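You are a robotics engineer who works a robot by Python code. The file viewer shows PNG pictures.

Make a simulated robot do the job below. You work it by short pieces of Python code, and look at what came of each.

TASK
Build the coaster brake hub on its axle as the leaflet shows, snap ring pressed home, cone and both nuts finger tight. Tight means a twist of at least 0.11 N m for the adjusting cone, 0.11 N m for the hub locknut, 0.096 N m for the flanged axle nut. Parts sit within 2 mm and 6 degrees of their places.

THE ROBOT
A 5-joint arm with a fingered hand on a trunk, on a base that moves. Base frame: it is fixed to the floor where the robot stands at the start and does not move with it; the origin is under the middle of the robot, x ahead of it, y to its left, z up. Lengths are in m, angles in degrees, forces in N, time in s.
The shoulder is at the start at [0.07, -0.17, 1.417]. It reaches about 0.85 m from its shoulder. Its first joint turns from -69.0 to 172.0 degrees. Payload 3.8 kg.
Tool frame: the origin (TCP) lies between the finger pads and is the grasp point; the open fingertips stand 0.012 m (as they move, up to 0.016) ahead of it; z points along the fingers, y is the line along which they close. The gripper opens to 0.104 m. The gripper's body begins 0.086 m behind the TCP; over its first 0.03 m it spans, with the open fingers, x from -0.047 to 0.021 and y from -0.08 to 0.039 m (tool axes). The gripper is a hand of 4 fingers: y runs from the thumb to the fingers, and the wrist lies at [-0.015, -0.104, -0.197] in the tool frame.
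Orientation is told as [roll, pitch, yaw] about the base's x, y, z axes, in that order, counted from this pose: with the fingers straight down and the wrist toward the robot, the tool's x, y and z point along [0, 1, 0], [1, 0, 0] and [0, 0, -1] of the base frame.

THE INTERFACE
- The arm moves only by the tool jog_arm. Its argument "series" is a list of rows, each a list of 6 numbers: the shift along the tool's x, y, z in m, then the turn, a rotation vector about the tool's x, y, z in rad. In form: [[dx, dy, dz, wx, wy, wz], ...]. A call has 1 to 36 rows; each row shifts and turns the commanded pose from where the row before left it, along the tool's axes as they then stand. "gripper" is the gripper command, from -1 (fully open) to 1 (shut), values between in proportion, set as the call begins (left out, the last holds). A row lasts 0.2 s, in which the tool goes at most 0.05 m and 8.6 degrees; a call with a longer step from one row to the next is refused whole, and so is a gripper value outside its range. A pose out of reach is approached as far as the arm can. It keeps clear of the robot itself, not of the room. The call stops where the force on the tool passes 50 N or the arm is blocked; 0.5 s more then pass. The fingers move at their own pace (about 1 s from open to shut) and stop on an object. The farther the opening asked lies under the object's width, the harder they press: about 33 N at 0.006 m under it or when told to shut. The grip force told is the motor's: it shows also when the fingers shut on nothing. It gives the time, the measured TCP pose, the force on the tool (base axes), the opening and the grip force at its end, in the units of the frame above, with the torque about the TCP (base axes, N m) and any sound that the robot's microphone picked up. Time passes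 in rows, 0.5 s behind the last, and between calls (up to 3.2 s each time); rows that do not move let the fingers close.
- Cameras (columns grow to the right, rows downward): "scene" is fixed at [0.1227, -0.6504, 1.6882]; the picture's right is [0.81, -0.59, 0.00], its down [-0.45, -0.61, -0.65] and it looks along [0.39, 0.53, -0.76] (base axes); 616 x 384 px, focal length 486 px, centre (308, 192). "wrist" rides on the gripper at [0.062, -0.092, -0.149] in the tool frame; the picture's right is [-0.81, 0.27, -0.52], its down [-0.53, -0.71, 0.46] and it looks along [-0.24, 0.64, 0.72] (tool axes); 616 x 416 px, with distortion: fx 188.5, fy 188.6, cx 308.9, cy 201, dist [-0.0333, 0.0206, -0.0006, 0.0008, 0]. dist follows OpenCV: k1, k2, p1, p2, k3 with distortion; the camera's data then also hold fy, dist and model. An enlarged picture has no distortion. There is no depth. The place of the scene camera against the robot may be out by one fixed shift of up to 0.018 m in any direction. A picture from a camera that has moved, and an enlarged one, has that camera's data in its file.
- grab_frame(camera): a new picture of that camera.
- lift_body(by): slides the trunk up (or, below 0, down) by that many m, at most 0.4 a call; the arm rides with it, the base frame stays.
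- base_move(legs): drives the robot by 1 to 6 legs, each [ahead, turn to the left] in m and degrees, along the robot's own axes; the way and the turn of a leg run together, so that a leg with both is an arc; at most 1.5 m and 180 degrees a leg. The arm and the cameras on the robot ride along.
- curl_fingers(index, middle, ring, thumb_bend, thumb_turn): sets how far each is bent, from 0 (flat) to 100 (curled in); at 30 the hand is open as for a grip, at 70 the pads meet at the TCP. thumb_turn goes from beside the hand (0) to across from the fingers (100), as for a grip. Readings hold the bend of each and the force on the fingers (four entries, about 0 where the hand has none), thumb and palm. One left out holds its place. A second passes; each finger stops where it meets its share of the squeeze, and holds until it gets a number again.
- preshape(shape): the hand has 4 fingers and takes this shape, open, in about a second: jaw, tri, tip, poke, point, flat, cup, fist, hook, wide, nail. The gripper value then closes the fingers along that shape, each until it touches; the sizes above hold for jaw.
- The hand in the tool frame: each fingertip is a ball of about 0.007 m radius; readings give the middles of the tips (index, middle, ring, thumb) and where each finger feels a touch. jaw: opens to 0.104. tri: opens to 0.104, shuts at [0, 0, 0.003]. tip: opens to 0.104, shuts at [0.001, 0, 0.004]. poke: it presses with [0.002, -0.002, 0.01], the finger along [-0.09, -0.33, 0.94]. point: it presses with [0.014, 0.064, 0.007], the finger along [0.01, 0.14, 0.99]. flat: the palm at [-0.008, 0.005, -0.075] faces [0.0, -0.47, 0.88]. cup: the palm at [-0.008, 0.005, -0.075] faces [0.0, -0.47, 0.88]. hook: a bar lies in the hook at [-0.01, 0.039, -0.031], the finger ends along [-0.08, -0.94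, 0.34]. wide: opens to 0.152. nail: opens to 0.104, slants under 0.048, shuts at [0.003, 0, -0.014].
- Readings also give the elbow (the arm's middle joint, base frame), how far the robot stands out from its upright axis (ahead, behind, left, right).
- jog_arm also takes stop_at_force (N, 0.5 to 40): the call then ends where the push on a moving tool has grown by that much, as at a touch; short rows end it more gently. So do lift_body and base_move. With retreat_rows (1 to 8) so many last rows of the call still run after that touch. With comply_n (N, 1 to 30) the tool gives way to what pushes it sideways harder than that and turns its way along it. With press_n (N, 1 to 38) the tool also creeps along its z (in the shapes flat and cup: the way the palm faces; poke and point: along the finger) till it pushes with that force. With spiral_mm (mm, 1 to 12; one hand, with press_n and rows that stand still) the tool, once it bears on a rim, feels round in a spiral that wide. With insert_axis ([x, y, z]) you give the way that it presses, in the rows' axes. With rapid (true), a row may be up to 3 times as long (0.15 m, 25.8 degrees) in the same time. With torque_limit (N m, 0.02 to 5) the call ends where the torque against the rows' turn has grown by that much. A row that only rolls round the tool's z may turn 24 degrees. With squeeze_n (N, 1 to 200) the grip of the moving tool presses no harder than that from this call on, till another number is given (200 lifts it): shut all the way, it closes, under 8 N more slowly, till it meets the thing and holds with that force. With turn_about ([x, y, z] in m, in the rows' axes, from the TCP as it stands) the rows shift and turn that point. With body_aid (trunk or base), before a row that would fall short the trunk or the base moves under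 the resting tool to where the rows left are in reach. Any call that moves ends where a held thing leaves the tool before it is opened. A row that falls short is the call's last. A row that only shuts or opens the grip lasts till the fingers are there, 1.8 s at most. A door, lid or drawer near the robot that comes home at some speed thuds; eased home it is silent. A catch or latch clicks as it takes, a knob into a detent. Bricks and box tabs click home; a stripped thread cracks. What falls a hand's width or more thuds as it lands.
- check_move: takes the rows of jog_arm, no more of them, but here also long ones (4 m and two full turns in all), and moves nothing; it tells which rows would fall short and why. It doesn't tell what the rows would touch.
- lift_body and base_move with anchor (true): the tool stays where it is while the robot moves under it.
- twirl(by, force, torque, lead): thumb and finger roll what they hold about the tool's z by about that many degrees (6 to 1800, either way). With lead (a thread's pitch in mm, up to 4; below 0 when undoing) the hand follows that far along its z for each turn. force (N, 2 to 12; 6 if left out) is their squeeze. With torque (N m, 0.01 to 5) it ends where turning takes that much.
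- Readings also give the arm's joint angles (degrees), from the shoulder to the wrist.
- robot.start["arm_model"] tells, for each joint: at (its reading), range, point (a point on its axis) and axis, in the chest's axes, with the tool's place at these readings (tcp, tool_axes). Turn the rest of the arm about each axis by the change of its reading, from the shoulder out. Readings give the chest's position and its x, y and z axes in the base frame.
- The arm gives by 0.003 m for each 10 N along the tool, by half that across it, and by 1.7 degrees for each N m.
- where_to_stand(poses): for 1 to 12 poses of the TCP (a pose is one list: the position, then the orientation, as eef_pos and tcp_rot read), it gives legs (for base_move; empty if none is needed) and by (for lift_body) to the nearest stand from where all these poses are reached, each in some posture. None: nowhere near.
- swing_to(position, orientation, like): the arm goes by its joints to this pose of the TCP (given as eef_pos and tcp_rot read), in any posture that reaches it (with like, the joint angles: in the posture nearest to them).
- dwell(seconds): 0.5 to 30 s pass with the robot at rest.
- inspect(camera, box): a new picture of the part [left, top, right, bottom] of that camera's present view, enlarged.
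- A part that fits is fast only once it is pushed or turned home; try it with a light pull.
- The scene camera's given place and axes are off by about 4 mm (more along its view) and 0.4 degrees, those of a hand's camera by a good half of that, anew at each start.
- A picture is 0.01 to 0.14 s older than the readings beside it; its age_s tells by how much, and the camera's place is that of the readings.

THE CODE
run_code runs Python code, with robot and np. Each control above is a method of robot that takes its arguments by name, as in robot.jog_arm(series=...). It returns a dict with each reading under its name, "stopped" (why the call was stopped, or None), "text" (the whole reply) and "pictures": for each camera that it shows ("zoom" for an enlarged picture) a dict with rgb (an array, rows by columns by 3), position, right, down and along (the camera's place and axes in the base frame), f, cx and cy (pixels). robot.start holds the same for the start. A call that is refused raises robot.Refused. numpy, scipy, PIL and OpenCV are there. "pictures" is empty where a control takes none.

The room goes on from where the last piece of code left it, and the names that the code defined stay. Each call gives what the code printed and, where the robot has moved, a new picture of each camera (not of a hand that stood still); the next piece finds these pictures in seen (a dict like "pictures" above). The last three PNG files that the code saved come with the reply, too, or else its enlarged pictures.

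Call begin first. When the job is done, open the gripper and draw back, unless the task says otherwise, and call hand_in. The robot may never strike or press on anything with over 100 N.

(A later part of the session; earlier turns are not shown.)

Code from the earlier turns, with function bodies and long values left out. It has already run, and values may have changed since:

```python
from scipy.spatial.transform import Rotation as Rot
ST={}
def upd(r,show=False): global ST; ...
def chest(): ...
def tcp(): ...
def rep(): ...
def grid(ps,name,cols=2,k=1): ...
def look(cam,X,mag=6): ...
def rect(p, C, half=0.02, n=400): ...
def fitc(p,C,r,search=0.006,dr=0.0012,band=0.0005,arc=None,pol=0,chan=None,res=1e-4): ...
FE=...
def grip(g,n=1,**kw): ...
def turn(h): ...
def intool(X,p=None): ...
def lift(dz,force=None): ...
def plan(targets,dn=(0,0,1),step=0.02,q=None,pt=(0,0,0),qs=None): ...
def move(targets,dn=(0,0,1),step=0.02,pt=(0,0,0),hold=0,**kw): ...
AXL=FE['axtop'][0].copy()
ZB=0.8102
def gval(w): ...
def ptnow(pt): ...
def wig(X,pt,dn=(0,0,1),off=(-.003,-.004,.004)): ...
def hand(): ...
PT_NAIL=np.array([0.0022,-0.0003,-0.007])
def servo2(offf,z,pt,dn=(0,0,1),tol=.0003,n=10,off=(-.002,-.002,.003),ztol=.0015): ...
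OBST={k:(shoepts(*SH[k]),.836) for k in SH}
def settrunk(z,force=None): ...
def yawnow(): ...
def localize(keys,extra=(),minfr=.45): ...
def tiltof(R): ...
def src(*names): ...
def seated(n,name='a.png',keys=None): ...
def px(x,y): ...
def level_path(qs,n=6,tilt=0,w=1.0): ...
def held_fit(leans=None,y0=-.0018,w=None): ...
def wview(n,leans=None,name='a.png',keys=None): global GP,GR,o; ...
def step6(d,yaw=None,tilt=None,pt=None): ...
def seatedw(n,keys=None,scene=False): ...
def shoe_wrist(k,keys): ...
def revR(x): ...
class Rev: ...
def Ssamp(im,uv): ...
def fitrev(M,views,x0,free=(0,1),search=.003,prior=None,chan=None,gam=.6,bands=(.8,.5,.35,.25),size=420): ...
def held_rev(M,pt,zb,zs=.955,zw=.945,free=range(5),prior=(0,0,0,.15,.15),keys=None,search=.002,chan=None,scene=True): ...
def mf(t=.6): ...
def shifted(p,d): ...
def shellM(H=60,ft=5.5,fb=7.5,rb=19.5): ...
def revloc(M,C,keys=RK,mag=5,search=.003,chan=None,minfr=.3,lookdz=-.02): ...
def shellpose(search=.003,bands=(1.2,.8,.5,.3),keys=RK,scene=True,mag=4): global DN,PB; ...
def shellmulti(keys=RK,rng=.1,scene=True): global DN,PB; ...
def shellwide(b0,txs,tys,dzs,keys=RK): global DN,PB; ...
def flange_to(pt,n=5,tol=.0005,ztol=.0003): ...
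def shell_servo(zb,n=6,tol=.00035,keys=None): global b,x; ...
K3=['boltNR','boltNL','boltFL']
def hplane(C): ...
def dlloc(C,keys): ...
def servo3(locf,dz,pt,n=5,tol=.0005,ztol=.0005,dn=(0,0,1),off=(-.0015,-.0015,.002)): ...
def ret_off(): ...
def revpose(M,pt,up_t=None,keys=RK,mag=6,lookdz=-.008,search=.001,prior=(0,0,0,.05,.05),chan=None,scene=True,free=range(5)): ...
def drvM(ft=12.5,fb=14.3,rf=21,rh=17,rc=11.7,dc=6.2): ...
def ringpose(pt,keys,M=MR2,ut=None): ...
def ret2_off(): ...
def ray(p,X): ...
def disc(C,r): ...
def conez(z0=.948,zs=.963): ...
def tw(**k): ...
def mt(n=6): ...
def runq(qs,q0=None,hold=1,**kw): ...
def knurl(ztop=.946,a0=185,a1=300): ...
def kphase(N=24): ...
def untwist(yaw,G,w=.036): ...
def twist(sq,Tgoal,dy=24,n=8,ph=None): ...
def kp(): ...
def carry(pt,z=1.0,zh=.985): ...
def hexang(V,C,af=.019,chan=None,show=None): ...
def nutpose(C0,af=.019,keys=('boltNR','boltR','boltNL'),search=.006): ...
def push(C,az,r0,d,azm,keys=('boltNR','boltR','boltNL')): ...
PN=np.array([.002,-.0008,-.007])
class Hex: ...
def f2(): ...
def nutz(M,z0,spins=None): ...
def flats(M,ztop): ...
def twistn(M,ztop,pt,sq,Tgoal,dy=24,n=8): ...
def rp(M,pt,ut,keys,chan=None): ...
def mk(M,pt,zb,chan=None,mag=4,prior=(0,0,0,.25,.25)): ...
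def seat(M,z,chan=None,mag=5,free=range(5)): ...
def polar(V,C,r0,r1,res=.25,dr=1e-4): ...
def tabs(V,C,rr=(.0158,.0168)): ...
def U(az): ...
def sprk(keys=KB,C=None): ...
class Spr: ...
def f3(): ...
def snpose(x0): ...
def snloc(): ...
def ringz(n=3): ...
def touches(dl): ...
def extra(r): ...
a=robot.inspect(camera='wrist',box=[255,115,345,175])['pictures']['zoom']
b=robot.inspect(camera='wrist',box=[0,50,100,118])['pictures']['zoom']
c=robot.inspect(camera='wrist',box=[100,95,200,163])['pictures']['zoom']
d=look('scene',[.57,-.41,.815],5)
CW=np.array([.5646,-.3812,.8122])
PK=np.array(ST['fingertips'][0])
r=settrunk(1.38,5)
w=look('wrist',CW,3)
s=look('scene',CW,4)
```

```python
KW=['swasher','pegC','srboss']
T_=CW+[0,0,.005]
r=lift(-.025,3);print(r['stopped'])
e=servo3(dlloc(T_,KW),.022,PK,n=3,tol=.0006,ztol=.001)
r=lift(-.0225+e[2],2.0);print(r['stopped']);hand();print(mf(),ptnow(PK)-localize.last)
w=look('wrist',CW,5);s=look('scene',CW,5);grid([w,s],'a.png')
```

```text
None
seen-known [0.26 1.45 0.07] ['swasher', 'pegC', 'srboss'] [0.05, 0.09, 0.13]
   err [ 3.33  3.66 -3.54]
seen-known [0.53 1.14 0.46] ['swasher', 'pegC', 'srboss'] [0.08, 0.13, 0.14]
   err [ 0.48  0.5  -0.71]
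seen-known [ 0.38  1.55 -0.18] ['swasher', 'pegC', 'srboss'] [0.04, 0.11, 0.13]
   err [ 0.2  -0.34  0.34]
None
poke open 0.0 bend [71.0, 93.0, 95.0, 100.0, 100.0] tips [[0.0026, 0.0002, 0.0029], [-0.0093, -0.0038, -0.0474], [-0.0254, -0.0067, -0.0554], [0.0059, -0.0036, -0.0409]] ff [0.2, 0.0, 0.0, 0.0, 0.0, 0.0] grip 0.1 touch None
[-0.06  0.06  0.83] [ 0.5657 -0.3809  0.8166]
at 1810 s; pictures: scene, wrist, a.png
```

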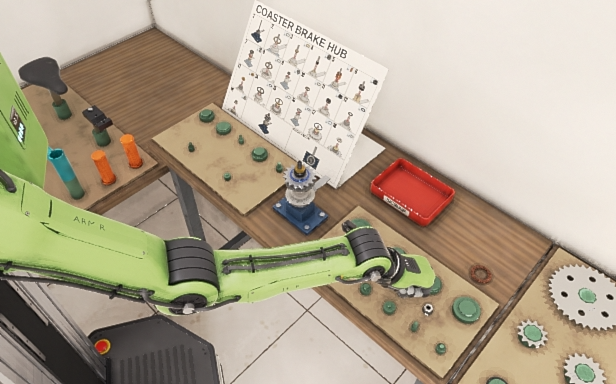

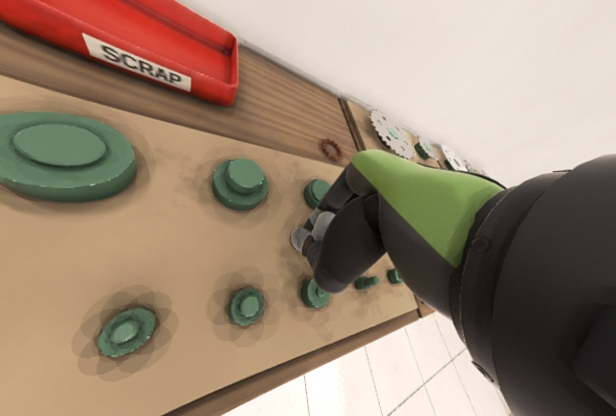

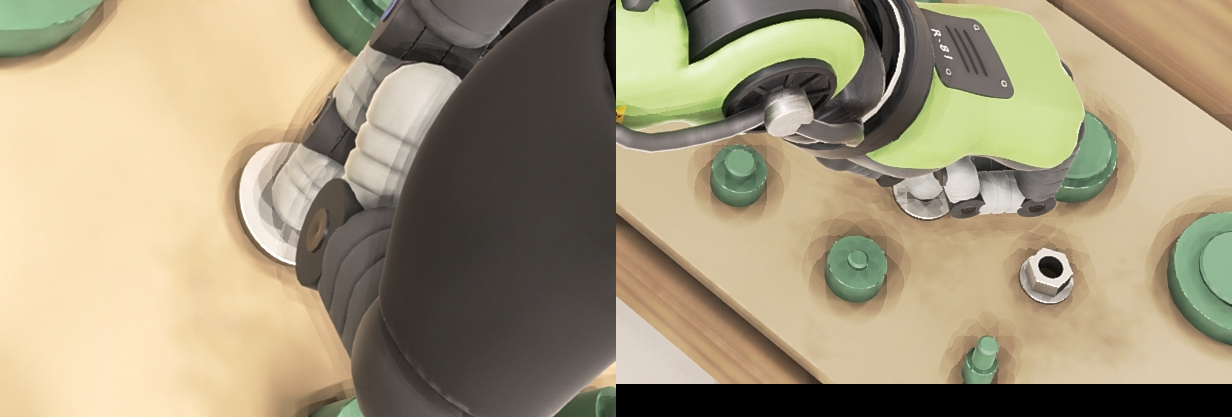

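```python
X=ptnow(PK);ya=yawnow()
r=move([X-.012*np.r_[np.cos(np.radians(ya)),np.sin(np.radians(ya)),0]],pt=PK,step=.002,hold=1,press_n=2);print(r['stopped']);hand();print(mf())
r=lift(.055);rep()
RK2=['pegC','srboss','snboss']
dl=localize(RK2);G=CW-.012*np.r_[np.cos(np.radians(ya)),np.sin(np.radians(ya)),0]
w=look('wrist',G,6);s=look('scene',G,6)
print(fitc(shifted(w,dl),G,.0125,search=.01,dr=.0005),fitc(s,G,.0125,search=.01,dr=.0005))
grid([w,s,rect(shifted(w,dl),G,.03),rect(s,G,.03)],'a.png')
```

```text
None
poke open 0.0 bend [71.0, 93.0, 95.0, 100.0, 100.0] tips [[0.0023, 0.0015, 0.0028], [-0.0093, -0.0038, -0.0474], [-0.0254, -0.0067, -0.0554], [0.0059, -0.0036, -0.0409]] ff [2.8, 0.0, 0.0, 0.1, 0.0, 0.1] grip 0.1 touch [[0.0051, 0.0032, 0.0115], None, None, None]
[0.01 0.56 3.1 ]
t 1814.2 tcp [ 0.5548 -0.377   0.8748] [  0.    0.  -20.7] eef [ 0.5533 -0.3775  0.873 ] q [ 31.5  -0.2  56.2 -50.7  -0.2] F [-0.5, 0.1, 0.1] open 0.0 grip 0.1 
seen-known [2.24 1.99 1.65] ['pegC', 'srboss', 'snboss'] [0.1, 0.2, 0.1]
(array([ 0.5544, -0.3764,  0.8122]), np.float64(0.01247849397252281), 0.055826815399186824, np.float64(1.0)) (array([ 0.5545, -0.3764,  0.8122]), np.float64(0.012456376216486422), 0.08985404327833083, np.float64(0.9333333333333333))
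at 1814 s; pictures: scene, wrist, a.png
```

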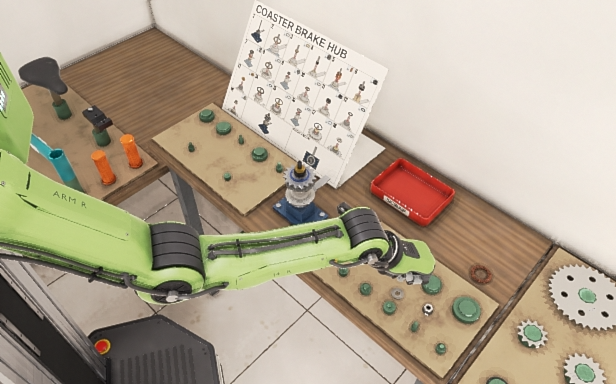

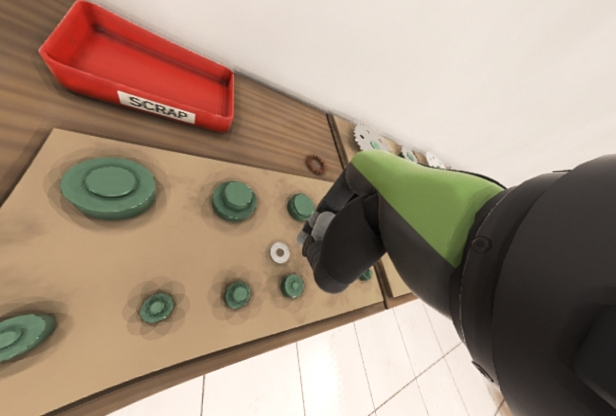

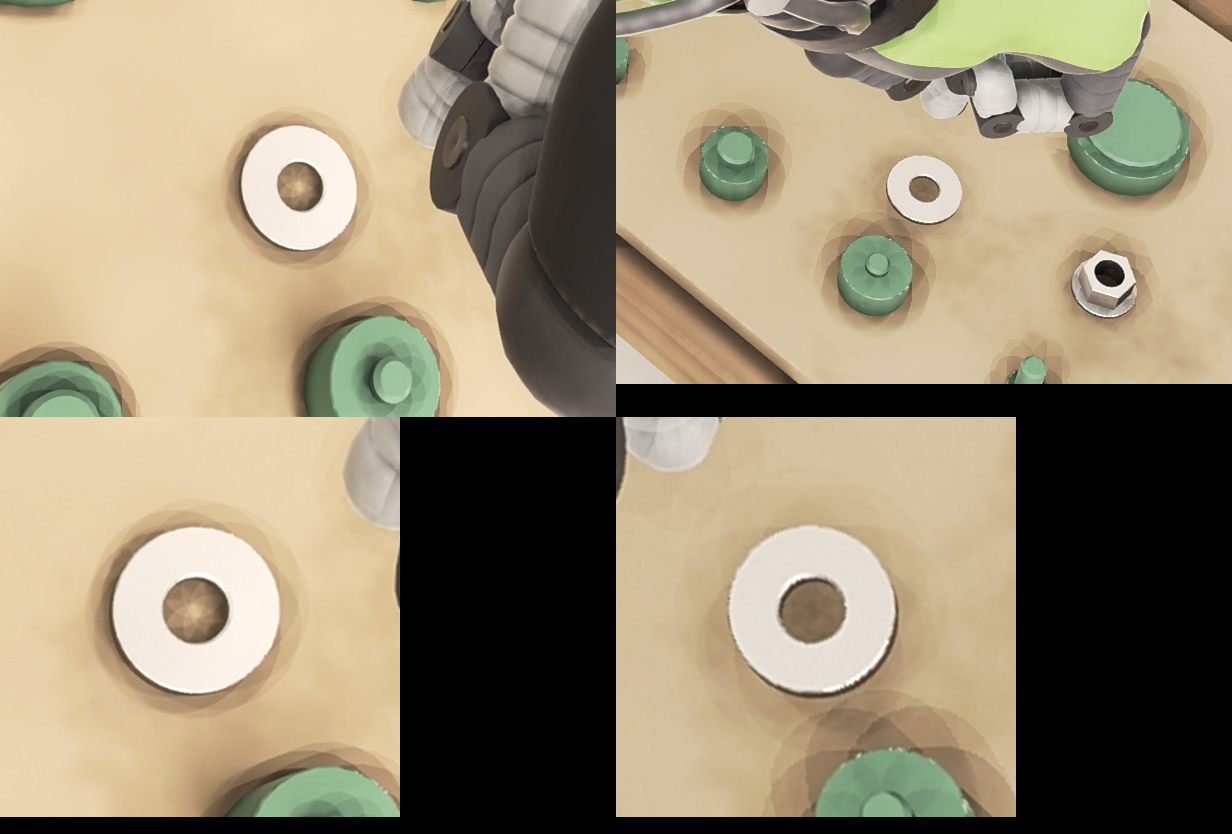

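```python
CW=np.array([.55445,-.3764,.8122]);FE['swasher']=(CW.copy(),FE['swasher'][1],FE['swasher'][2])
r=upd(robot.preshape(shape='nail'));r=grip(gval(.034),4,squeeze_n=6);hand();print(PN,PT_NAIL)
r=lift(-.03,3);print(r['stopped'])
T_=np.r_[CW[:2],ZB]
e=servo3(dlloc(T_,KW),.024,PN,n=4,tol=.0004,ztol=.001);hand()
r=lift(-.012,2.0);print(r['stopped']);dl=localize(KW);print(intool(T_+dl));rep()
w=look('wrist',CW,3);s=look('scene',CW,4);grid([w,s],'a.png')
```

```text
nail open 0.0331 bend [68.0, 93.0, 95.0, 50.0, 100.0] tips [[0.002, 0.024, -0.014], [-0.0093, -0.0038, -0.0474], [-0.0252, -0.0064, -0.0559], [0.001, -0.0234, -0.0153]] ff [0.1, 0.1, 0.0, 0.1, 0.0, 0.0] grip 0.1 touch None
[ 0.002  -0.0008 -0.007 ] [ 0.0022 -0.0003 -0.007 ]
None
seen-known [0.22 0.81 0.98] ['swasher', 'srboss'] [0.14, 0.12]
   err [  1.59   0.59 -16.6 ]
seen-known [-0.38  0.06  0.35] ['swasher', 'srboss'] [0.15, 0.14]
   err [ 0.34 -0.04 -0.51]
nail open 0.0334 bend [68.0, 93.0, 95.0, 50.0, 100.0] tips [[0.002, 0.024, -0.014], [-0.0093, -0.0038, -0.0474], [-0.0252, -0.0064, -0.0559], [0.001, -0.0234, -0.0153]] ff [0.1, 0.0, 0.0, 0.1, 0.0, 0.0] grip 0.0 touch None
None
seen-known [-0.56  1.17  0.04] ['swasher', 'srboss'] [0.12, 0.12]
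[ 0.0016 -0.0011  0.0057]
t 1822.1 tcp [ 0.5544 -0.3771  0.8159] [  0.1   0.1 -20.7] eef [ 0.5573 -0.3781  0.8157] q [ 32.6  -0.3  50.6 -46.3  -0.2] F [0.5, 0.0, -0.3] open 0.0334 grip 0.1
at 1822 s; pictures: scene, wrist, a.png
```

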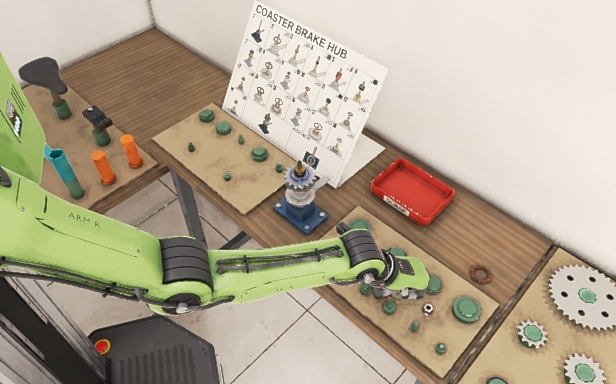

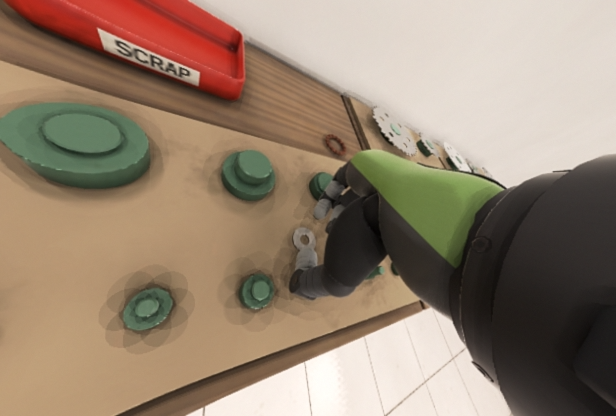

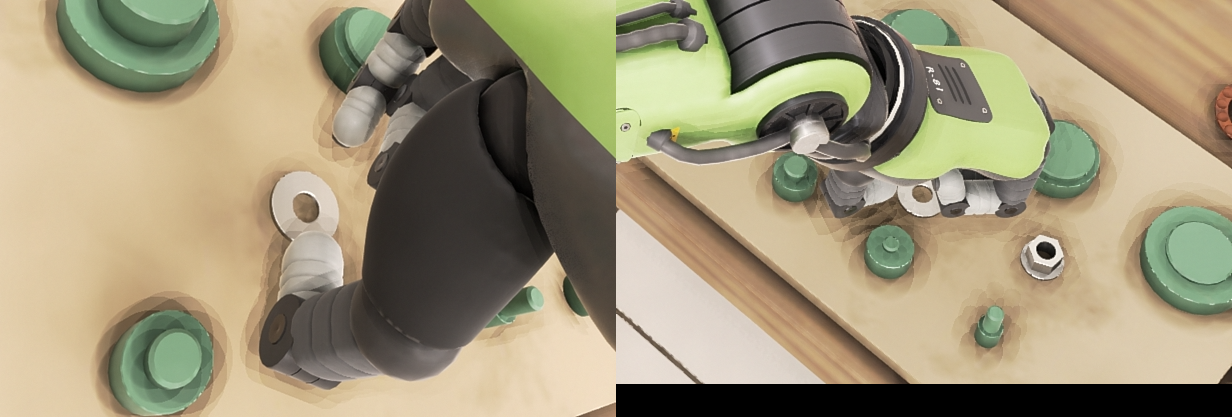

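```python
r=lift(-.0135,2.0);print(r['stopped']);hand();dl=localize(KW);print(intool(T_+dl),mf())
r=upd(robot.jog_arm(series=[[0]*6]*4,press_n=2.5));print(r['stopped']);hand();dl=localize(KW);print(intool(T_+dl),mf())
w=look('wrist',CW,4);s=look('scene',CW,5);grid([w,s],'a.png')
```

```text
None
nail open 0.0334 bend [68.0, 93.0, 95.0, 50.0, 100.0] tips [[0.002, 0.024, -0.014], [-0.0093, -0.0038, -0.0474], [-0.0252, -0.0064, -0.0559], [0.001, -0.0234, -0.0153]] ff [0.3, 0.0, 0.0, 0.1, 0.0, 0.1] grip 0.1 touch None
seen-known [ 0.78  0.39 -3.09] ['swasher', 'pegC', 'srboss'] [1.46, 1.73, 0.27]
[ 0.0016 -0.0002 -0.004 ] [-0.22  0.06  0.11]
None
nail open 0.0341 bend [69.0, 93.0, 95.0, 50.0, 100.0] tips [[0.002, 0.024, -0.014], [-0.0093, -0.0038, -0.0474], [-0.0252, -0.0064, -0.0559], [0.0013, -0.0253, -0.015]] ff [2.3, 0.0, 0.0, 0.0, 0.0, 0.0] grip 0.0 touch [[0.0063, 0.0192, -0.0066], None, None, None]
seen-known [ 0.56  1.9  -0.46] ['swasher', 'srboss'] [0.14, 0.15]
[ 0.0016 -0.0012 -0.0076] [-0.4  -0.15  2.63]
at 1826 s; pictures: scene, wrist, a.png
```

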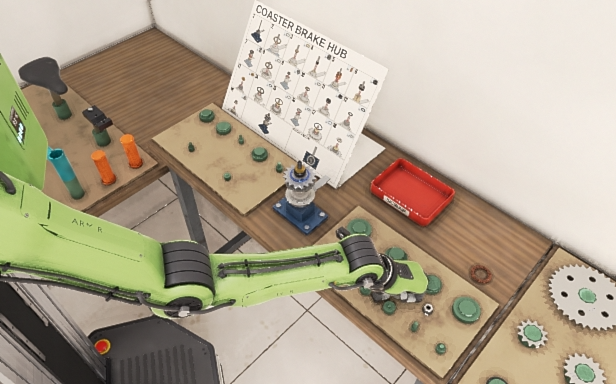

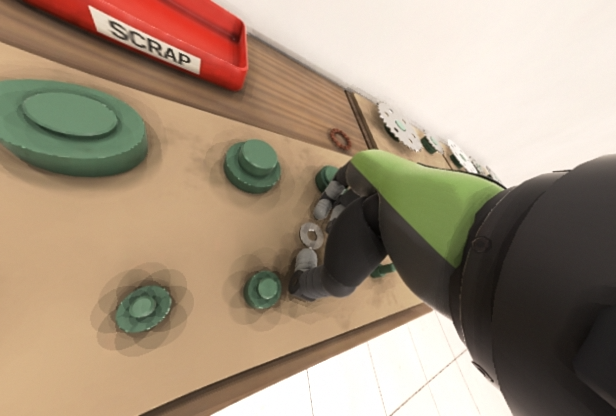

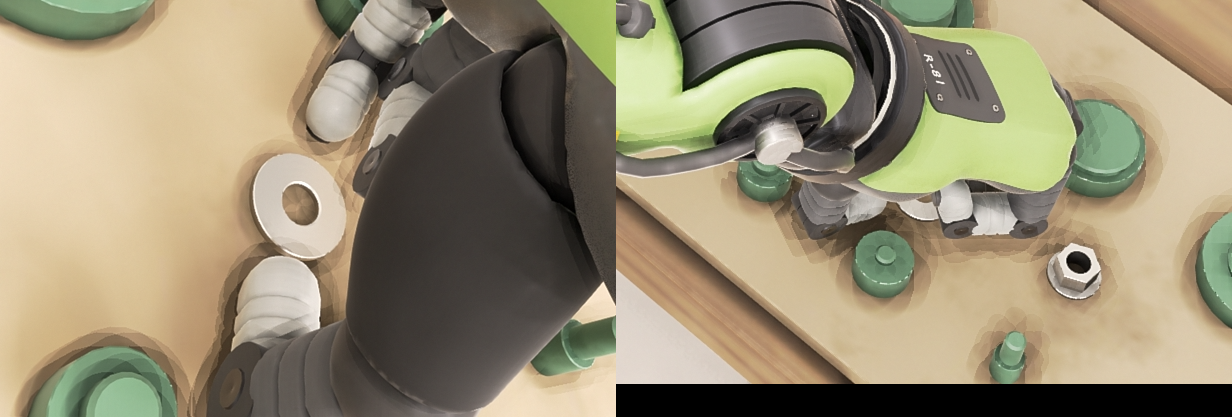

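```python
r=upd(robot.jog_arm(series=[[0]*6]*5,gripper=1,squeeze_n=5,press_n=3));print(r['stopped']);hand();print(mf())
r=lift(.004);r=lift(.012);print(r['stopped']);hand()
Xw=ptnow([.0022,-.001,-.008]);w=look('wrist',Xw,6);s=look('scene',Xw,6);grid([w,s],'a.png')
```

```text
None
nail open 0.0199 bend [72.0, 99.0, 100.0, 50.0, 100.0] tips [[0.0029, 0.0159, -0.0137], [-0.0086, -0.0036, -0.0548], [-0.025, -0.0063, -0.0624], [0.0032, -0.0187, -0.0151]] ff [6.1, 0.0, 0.1, 0.1, 7.0, 0.0] grip 4.9 touch [[-0.0001, 0.012, -0.0079], None, None, [0.0008, -0.0137, -0.0071]]
[0.   0.36 3.29]
None
nail open 0.0191 bend [72.0, 100.0, 100.0, 50.0, 100.0] tips [[0.0029, 0.0159, -0.0137], [-0.0083, -0.0039, -0.0576], [-0.0242, -0.005, -0.064], [0.0017, -0.0183, -0.0138]] ff [4.7, 0.0, 0.0, 0.1, 4.7, 0.0] grip 5.2 touch [[0.0004, 0.0114, -0.0084], None, None, [0.0007, -0.0133, -0.008]]
at 1830 s; pictures: scene, wrist, a.png
```

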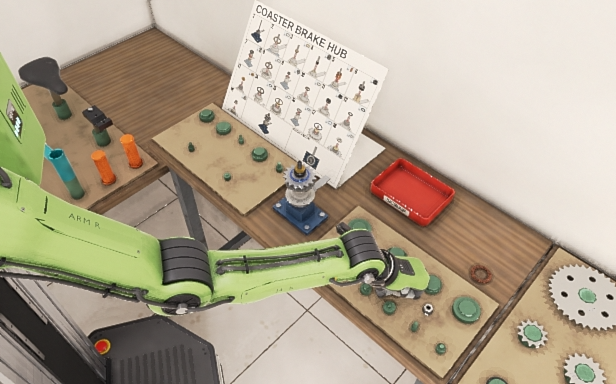

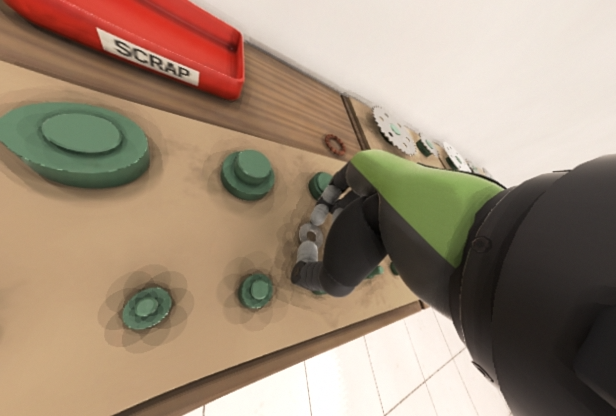

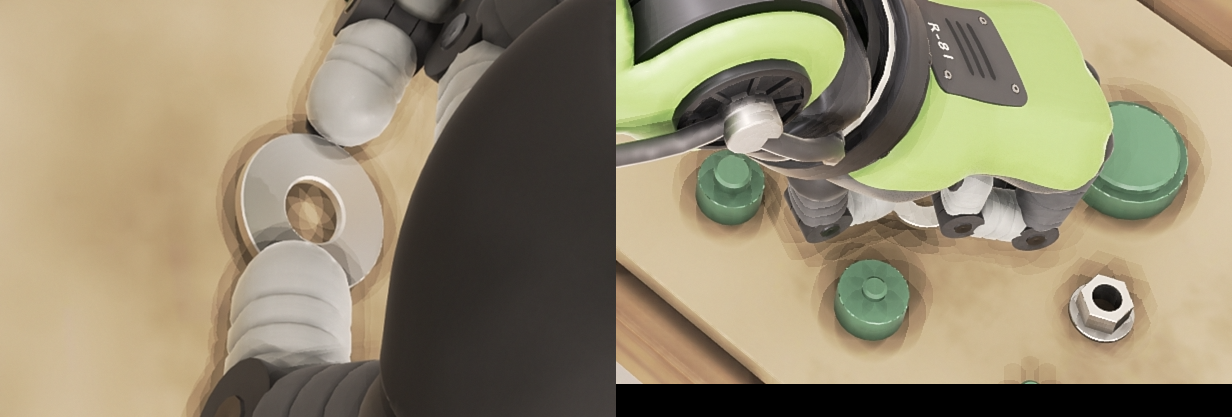

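```python
del FE['swasher']
PW=np.array([.0015,-.001,-.008])
ok=carry(PW,1.0,.985);print(ok)
MSW=Rev([(5.1,.9),(12.5,.9),(12.5,-.9),(5.1,-.9)],use=range(4),sil=[])
localize.last=np.zeros(3)
f=held_rev(MSW,PW,-.0009,zs=None,zw=None,keys=K3,prior=(0,0,.5,.05,.05));o_=f();print(o_*1e3)
grid([f.V[0][0],f.V[1][0]]+f.vis,'a.png')
```

```text
chest [-0.0079  0.0007  1.4516] heading 7.49 [-0.0064, -0.0021, 7.6]
t 1838.3 tcp [ 0.5225 -0.0931  0.977 ] [-0.2 -0.2  6.3] eef [ 0.5218 -0.094   0.9772] q [  5.    1.  102.7 -70.5   1.4] F [0.5, 0.0, -0.2] open 0.02 grip 3.0 
nail open 0.02 bend [72.0, 97.0, 99.0, 50.0, 100.0] tips [[0.0032, 0.0161, -0.0134], [-0.0093, -0.0035, -0.0543], [-0.0253, -0.0059, -0.061], [0.0024, -0.0188, -0.0141]] ff [3.1, 0.0, 0.0, 0.0, 3.0, 0.1] grip 3.0 touch [[-0.0005, 0.0113, -0.0081], None, None, [0.0002, -0.0139, -0.0084]]
True
seen-known [ 0.17  0.98 -0.48] ['boltNR', 'boltNL', 'boltFL'] [0.14, 0.07, 0.07]
    [] fit [0.64, 0.58] in tool [ 1.7 -2.4 -8.5] tilt [-3.4  0.3] top z 0.986 bottom z 0.9851 [-1.6335 -1.9974  0.    ]
at 1838 s; pictures: scene, wrist, a.png
```

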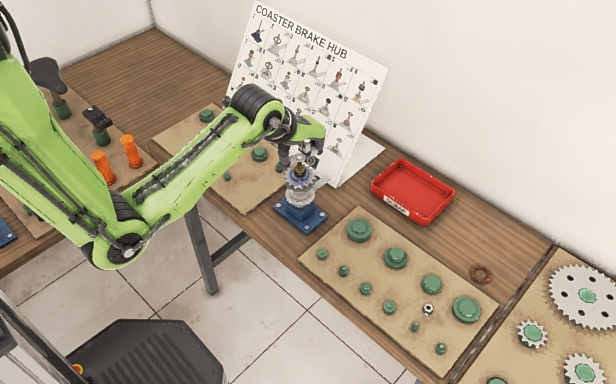

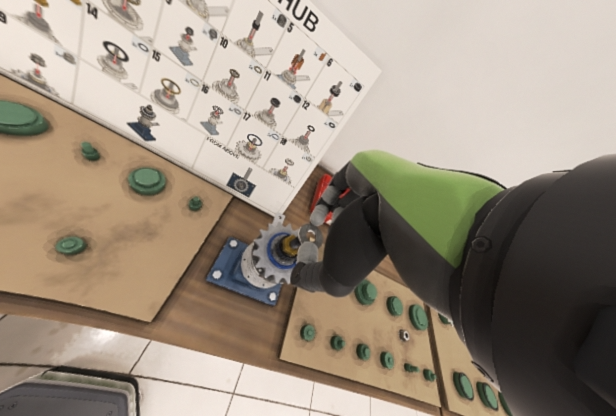

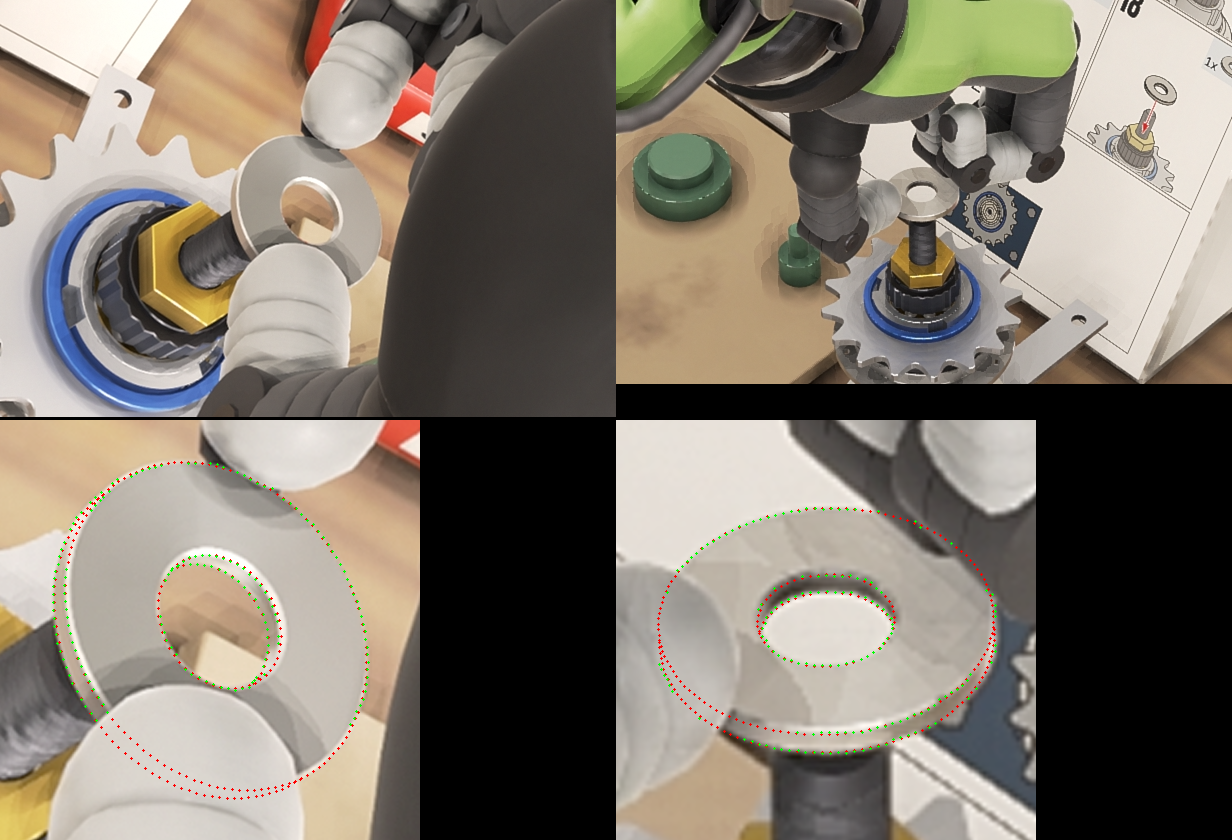

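```python
PW=f.st['pt'].copy()
o_=servo2(f,.9755,PW,tol=.00025,off=(-.0015,-.0015,.002))
r=lift(-.008,2.0);print(r['stopped'],mf());o_=f();print(o_*1e3);hand()
grid([f.V[0][0],f.V[1][0]]+f.vis,'a.png')
```

```text
seen-known [ 0.18  0.99 -0.49] ['boltNR', 'boltNL', 'boltFL'] [0.15, 0.09, 0.06]
    [] fit [0.64, 0.58] in tool [ 1.7 -2.4 -8.4] tilt [-3.4  0.5] top z 0.9859 bottom z 0.985   off [-1.6  -1.99] z 0.9855
seen-known [-0.63  0.76 -1.27] ['boltNR', 'boltNL', 'boltFL'] [0.12, 0.14, 0.01]
    [] fit [0.62, 0.65] in tool [ 1.6 -2.4 -8.4] tilt [-3.   0.7] top z 0.9775 bottom z 0.9766   off [0.98 0.82] z 0.9763
seen-known [-0.8   0.66 -1.63] ['boltNR', 'boltNL', 'boltFL'] [0.17, 0.12, 0.06]
    [] fit [0.62, 0.54] in tool [ 1.5 -2.4 -8.3] tilt [-3.3  0.1] top z 0.9768 bottom z 0.9759   off [ 0.26 -1.05] z 0.9753
seen-known [-0.7   1.37 -1.43] ['boltNR', 'boltNL', 'boltFL'] [0.09, 0.1, 0.01]
    [] fit [0.62, 0.55] in tool [ 1.6 -2.5 -8.4] tilt [-3.2  0.1] top z 0.9772 bottom z 0.9763   off [-0.26 -0.11] z 0.9759
seen-known [ 0.19  1.06 -0.74] ['boltNR', 'boltNL', 'boltFL'] [0.05, 0.09, 0.06]
    [] fit [0.56, 0.5] in tool [ 1.6 -2.4 -8.4] tilt [-3.3  0.5] top z 0.9763 bottom z 0.9754   off [-0.57 -0.48] z 0.9756
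seen-known [-0.24  1.11 -1.23] ['boltNR', 'boltNL', 'boltFL'] [0.05, 0.09, 0.04]
    [] fit [0.59, 0.61] in tool [ 1.6 -2.5 -8.5] tilt [-3.1  0.7] top z 0.9771 bottom z 0.9762   off [0.57 0.54] z 0.9758
seen-known [-1.    0.71 -1.54] ['boltNR', 'boltNL', 'boltFL'] [0.06, 0.12, 0.06]
    [] fit [0.61, 0.55] in tool [ 1.6 -2.6 -8.5] tilt [-3.2  0.4] top z 0.9772 bottom z 0.9763   off [0.45 0.59] z 0.9757
seen-known [-0.06  0.72 -1.18] ['boltNR', 'boltNL', 'boltFL'] [0.13, 0.09, 0.04]
    [] fit [0.58, 0.61] in tool [ 1.7 -2.3 -8.4] tilt [-3.3  0.5] top z 0.9763 bottom z 0.9754   off [-0.42  0.69] z 0.9753
seen-known [ 0.13  1.44 -0.91] ['boltNR', 'boltNL', 'boltFL'] [0.09, 0.07, 0.03]
    [] fit [0.57, 0.59] in tool [ 1.7 -2.4 -8.4] tilt [-3.3  0.6] top z 0.9767 bottom z 0.9758   off [-0.84 -0.04] z 0.9759
seen-known [-0.5   1.33 -1.23] ['boltNR', 'boltNL', 'boltFL'] [0.11, 0.15, 0.07]
    [] fit [0.62, 0.61] in tool [ 1.6 -2.4 -8.4] tilt [-3.4  0.4] top z 0.9766 bottom z 0.9757   off [0.33 0.06] z 0.9755
seen-known [-1.26  1.   -1.7 ] ['boltNR', 'boltNL', 'boltFL'] [0.14, 0.18, 0.11]
    [] fit [0.62, 0.55] in tool [ 1.6 -2.6 -8.5] tilt [-2.8 -0. ] top z 0.9765 bottom z 0.9756   off [0.65 0.33] z 0.9748
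the force on the tool changed by as much as was asked; the commanded pose is now the measured one [ 0.21  0.02 -0.12]
seen-known [-0.31  0.87 -1.28] ['boltNR', 'boltNL', 'boltFL'] [0.18, 0.16, 0.08]
    [] fit [0.65, 0.51] in tool [ 1.8 -2.4 -8.4] tilt [-5.4 -0.5] top z 0.9706 bottom z 0.9697 [ 0.5757  0.4316 -0.    ]
nail open 0.0198 bend [73.0, 97.0, 99.0, 50.0, 100.0] tips [[0.0027, 0.0162, -0.0141], [-0.0093, -0.0035, -0.0543], [-0.0253, -0.0059, -0.061], [0.0016, -0.0201, -0.0147]] ff [3.3, 0.1, 0.0, 0.0, 3.5, 0.0] grip 3.1 touch [[0.0, 0.0106, -0.0084], None, None, [-0.0001, -0.0143, -0.0074]]
at 1848 s; pictures: scene, wrist, a.png
```

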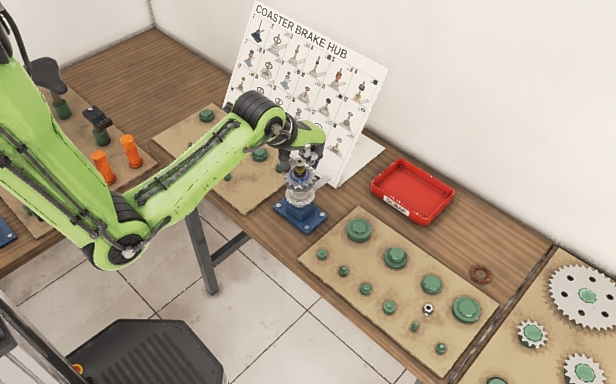

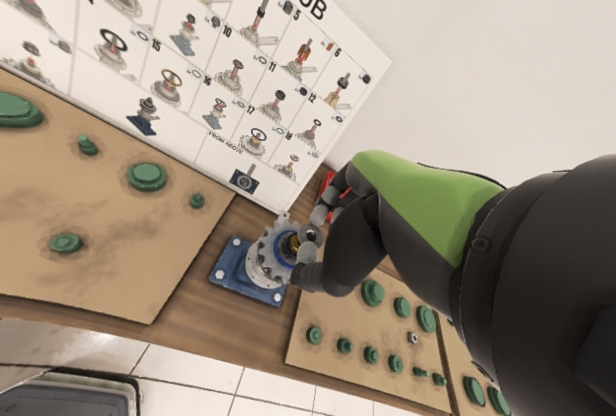

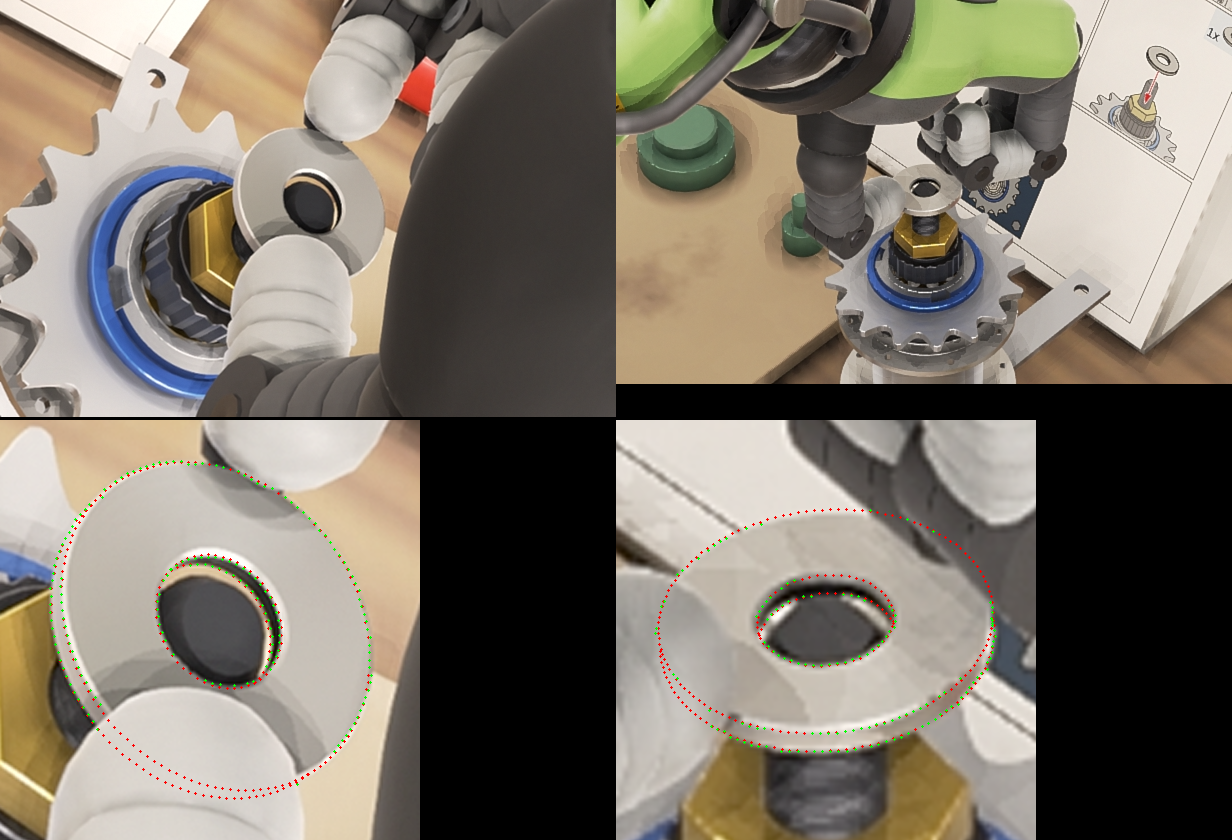

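```python
for i in range(4):
    X=ptnow(PW);r=move([X-o_*1.0+[0,0,.0002]],pt=PW,hold=1);o_=f();print(o_*1e3,mf())
    if np.hypot(*o_[:2])<.0004: break
r=lift(-.004,2.0);print(r['stopped'],mf());o_=f();print(o_*1e3);hand()
grid([f.V[0][0],f.V[1][0]]+f.vis,'a.png')
```

```text
seen-known [-0.34  0.74 -1.32] ['boltNR', 'boltNL', 'boltFL'] [0.19, 0.14, 0.11]
    [] fit [0.61, 0.5] in tool [ 1.7 -2.4 -8.4] tilt [-5.5 -0.6] top z 0.9706 bottom z 0.9697 [ 0.5837  0.3976 -0.    ] [ 0.02 -0.28 -0.22]
seen-known [ 0.17  1.95 -0.93] ['boltNR', 'boltNL', 'boltFL'] [0.1, 0.14, 0.07]
    [] fit [0.64, 0.47] in tool [ 1.9 -2.4 -8.5] tilt [-5.1 -0.4] top z 0.9709 bottom z 0.97 [-0.2092 -0.5358 -0.    ] [ 0.16  0.13 -0.07]
seen-known [ 0.89  1.07 -0.55] ['boltNR', 'boltNL', 'boltFL'] [0.12, 0.17, 0.08]
    [] fit [0.66, 0.55] in tool [ 1.8 -2.2 -8.1] tilt [-6.5  0. ] top z 0.9712 bottom z 0.9703 [-0.0196 -0.4479 -0.    ] [0.02 0.78 0.03]
seen-known [ 0.43  1.64 -0.46] ['boltNR', 'boltNL', 'boltFL'] [0.18, 0.19, 0.03]
    [] fit [0.68, 0.57] in tool [ 1.9 -2.3 -8.4] tilt [-6.3  0.2] top z 0.9717 bottom z 0.9708 [-0.6123  1.6651 -0.    ] [-0.07  0.01  0.03]
the force on the tool changed by as much as was asked; the commanded pose is now the measured one [0.16 0.14 0.21]
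seen-known [ 1.7  -0.18  0.09] ['boltNR', 'boltNL', 'boltFL'] [0.14, 0.12, 0.08]
    [] fit [0.3, 0.21] in tool [ 2.4 -2.5 -8.2] tilt [-9.7 -1.7] top z 0.9689 bottom z 0.968 [-0.249  1.689 -0.   ]
nail open 0.02 bend [73.0, 97.0, 99.0, 50.0, 100.0] tips [[0.0027, 0.0162, -0.0141], [-0.0093, -0.0035, -0.0543], [-0.0253, -0.0059, -0.061], [0.0013, -0.0189, -0.0149]] ff [3.3, 0.0, 0.1, 0.0, 3.2, 0.0] grip 3.4 touch [[-0.0006, 0.0107, -0.0073], None, None, [0.0023, -0.0138, -0.0076]]
at 1855 s; pictures: scene, wrist, a.png
```

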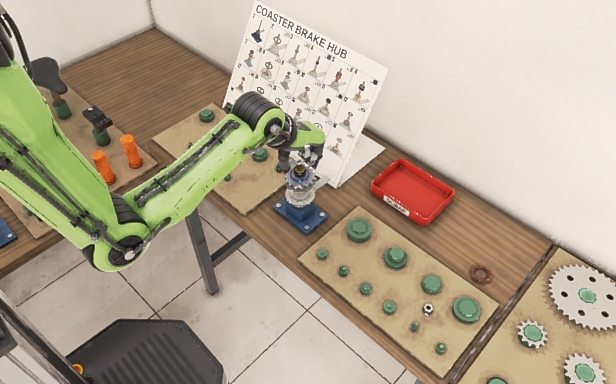

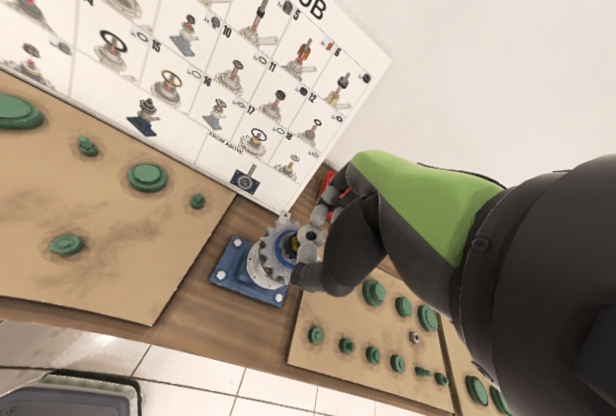

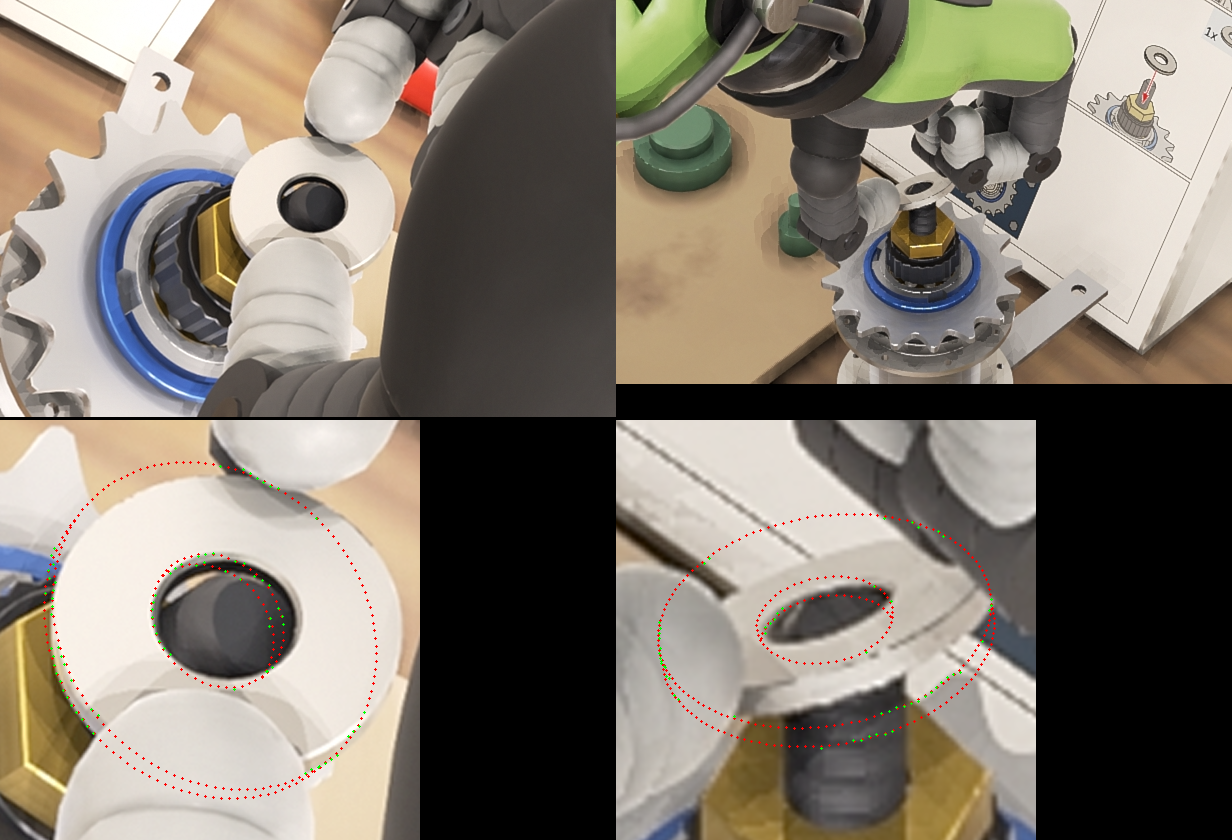

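```python
best=[]
for ang in (-20,-30,-40):
    up_=np.array([0,np.sin(np.radians(-ang)),np.cos(np.radians(ang))]);up_t=tcp()[1].T@up_
    x,pt_,ut=revpose(MSW,PW,up_t,keys=K3,lookdz=0,search=.001,prior=(0,0,.3,.02,.02));best.append((sum(fitrev.fr),x,pt_,ut,fitrev.vis))
b=max(best,key=lambda v:v[0]);print(b[0],(b[1][:2]-AXL[:2])*1e3,b[1][2],np.degrees(b[1][3:]))
grid(b[4],'a.png');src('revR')
```

```text
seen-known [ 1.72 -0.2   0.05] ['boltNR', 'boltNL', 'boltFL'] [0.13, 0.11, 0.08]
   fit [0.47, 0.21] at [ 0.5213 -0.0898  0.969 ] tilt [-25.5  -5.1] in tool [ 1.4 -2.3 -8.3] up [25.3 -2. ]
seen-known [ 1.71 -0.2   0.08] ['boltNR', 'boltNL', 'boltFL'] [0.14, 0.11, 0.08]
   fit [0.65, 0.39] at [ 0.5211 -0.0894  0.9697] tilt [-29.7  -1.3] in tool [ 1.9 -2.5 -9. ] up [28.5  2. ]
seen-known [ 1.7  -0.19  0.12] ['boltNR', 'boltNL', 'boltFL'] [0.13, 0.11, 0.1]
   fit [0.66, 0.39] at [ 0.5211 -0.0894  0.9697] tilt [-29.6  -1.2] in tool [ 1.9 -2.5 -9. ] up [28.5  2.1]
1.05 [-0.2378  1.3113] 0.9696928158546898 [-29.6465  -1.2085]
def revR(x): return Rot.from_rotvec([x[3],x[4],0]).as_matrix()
at 1855 s; pictures: a.png
```

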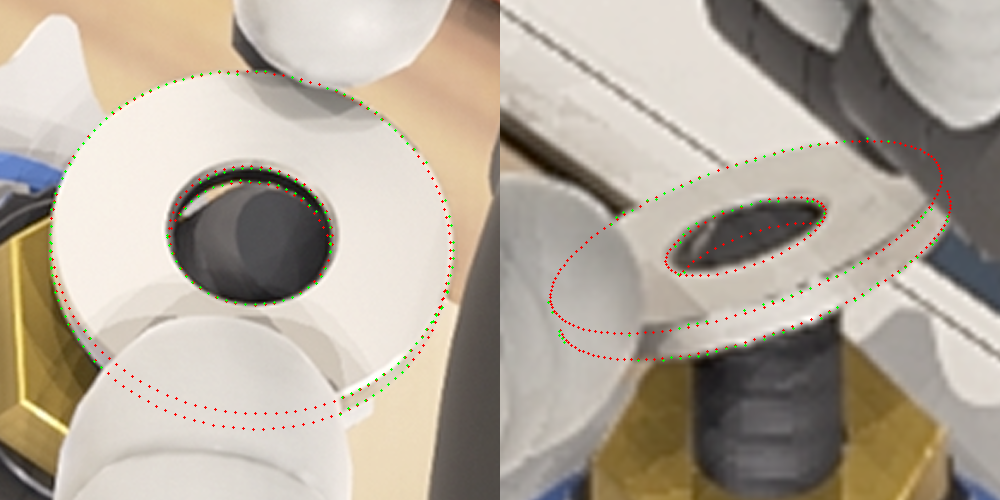

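```python
_,x,PW,UT,_v=b
r=lift(.008);dl=localize(K3)
wig(np.r_[AXL[0],AXL[1]-.0035,.978]+dl,PW,off=(-.0015,-.0015,.002))
def wpose():
    global PW,UT
    bb=[]
    for da in (0,8,16):
        ut=Rot.from_rotvec([0,-np.radians(da),0]).apply(UT) if False else UT+np.array([-np.radians(da),0,0]);ut=ut/np.linalg.norm(ut)
        import io,contextlib
        with contextlib.redirect_stdout(io.StringIO()):
            x,pt_,u_=revpose(MSW,PW,ut,keys=K3,lookdz=0,search=.001,prior=(0,0,.3,.02,.02))
        bb.append((sum(fitrev.fr),x,pt_,u_,fitrev.vis))
    s_,x,PW,UT,wpose.vis=max(bb,key=lambda v:v[0]);print('score',round(s_,2),'off',((x[:2]-AXL[:2])*1e3).round(2),'z',round(x[2],4),'tilt',np.degrees(x[3:]).round(1),'in tool',(PW*1e3).round(1));return x
x=wpose();hand()
for i in range(8):
    d=x[2]-.9724
    if abs(x[3])<np.radians(4) or d<.0003: break
    r=lift(-min(max(d*.6,.0005),.002),2.0);x=wpose()
grid(wpose.vis,'a.png');hand()
```

```text
seen-known [ 0.45  0.8  -1.13] ['boltNR', 'boltNL', 'boltFL'] [0.11, 0.12, 0.03]
score 1.13 off [ 0.28 -3.72] z 0.9775 tilt [-28.1  -3.6] in tool [ 1.7 -2.1 -8.1]
nail open 0.0188 bend [73.0, 99.0, 100.0, 50.0, 100.0] tips [[0.0027, 0.0162, -0.0141], [-0.0097, -0.0025, -0.0552], [-0.0252, -0.0051, -0.0643], [0.003, -0.0195, -0.0138]] ff [5.3, 0.1, 0.0, 0.0, 5.5, 0.1] grip 5.5 touch [[-0.0014, 0.0117, -0.0084], None, None, [-0.0008, -0.0132, -0.0075]]
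score 1.15 off [ 0.19 -3.81] z 0.9756 tilt [-21.7  -3.8] in tool [ 1.8 -2.  -8. ]
score 1.14 off [-0.32 -3.37] z 0.9733 tilt [-4.8 -2.7] in tool [ 1.9 -2.1 -7.8]
score 1.08 off [-0.24 -3.58] z 0.9734 tilt [-4.  -2.7] in tool [ 1.9 -2.3 -8. ]
score 1.16 off [-0.19 -3.7 ] z 0.9731 tilt [-1.2 -2.8] in tool [ 1.8 -2.2 -8. ]
nail open 0.0185 bend [73.0, 99.0, 100.0, 50.0, 100.0] tips [[0.0027, 0.0162, -0.0141], [-0.0097, -0.0038, -0.0579], [-0.0252, -0.0051, -0.0643], [0.0012, -0.0186, -0.0136]] ff [5.8, 0.0, 0.0, 0.0, 5.7, 0.0] grip 5.0 touch [[0.0012, 0.011, -0.0076], None, None, [0.0006, -0.0132, -0.0076]]
at 1860 s; pictures: scene, wrist, a.png
```

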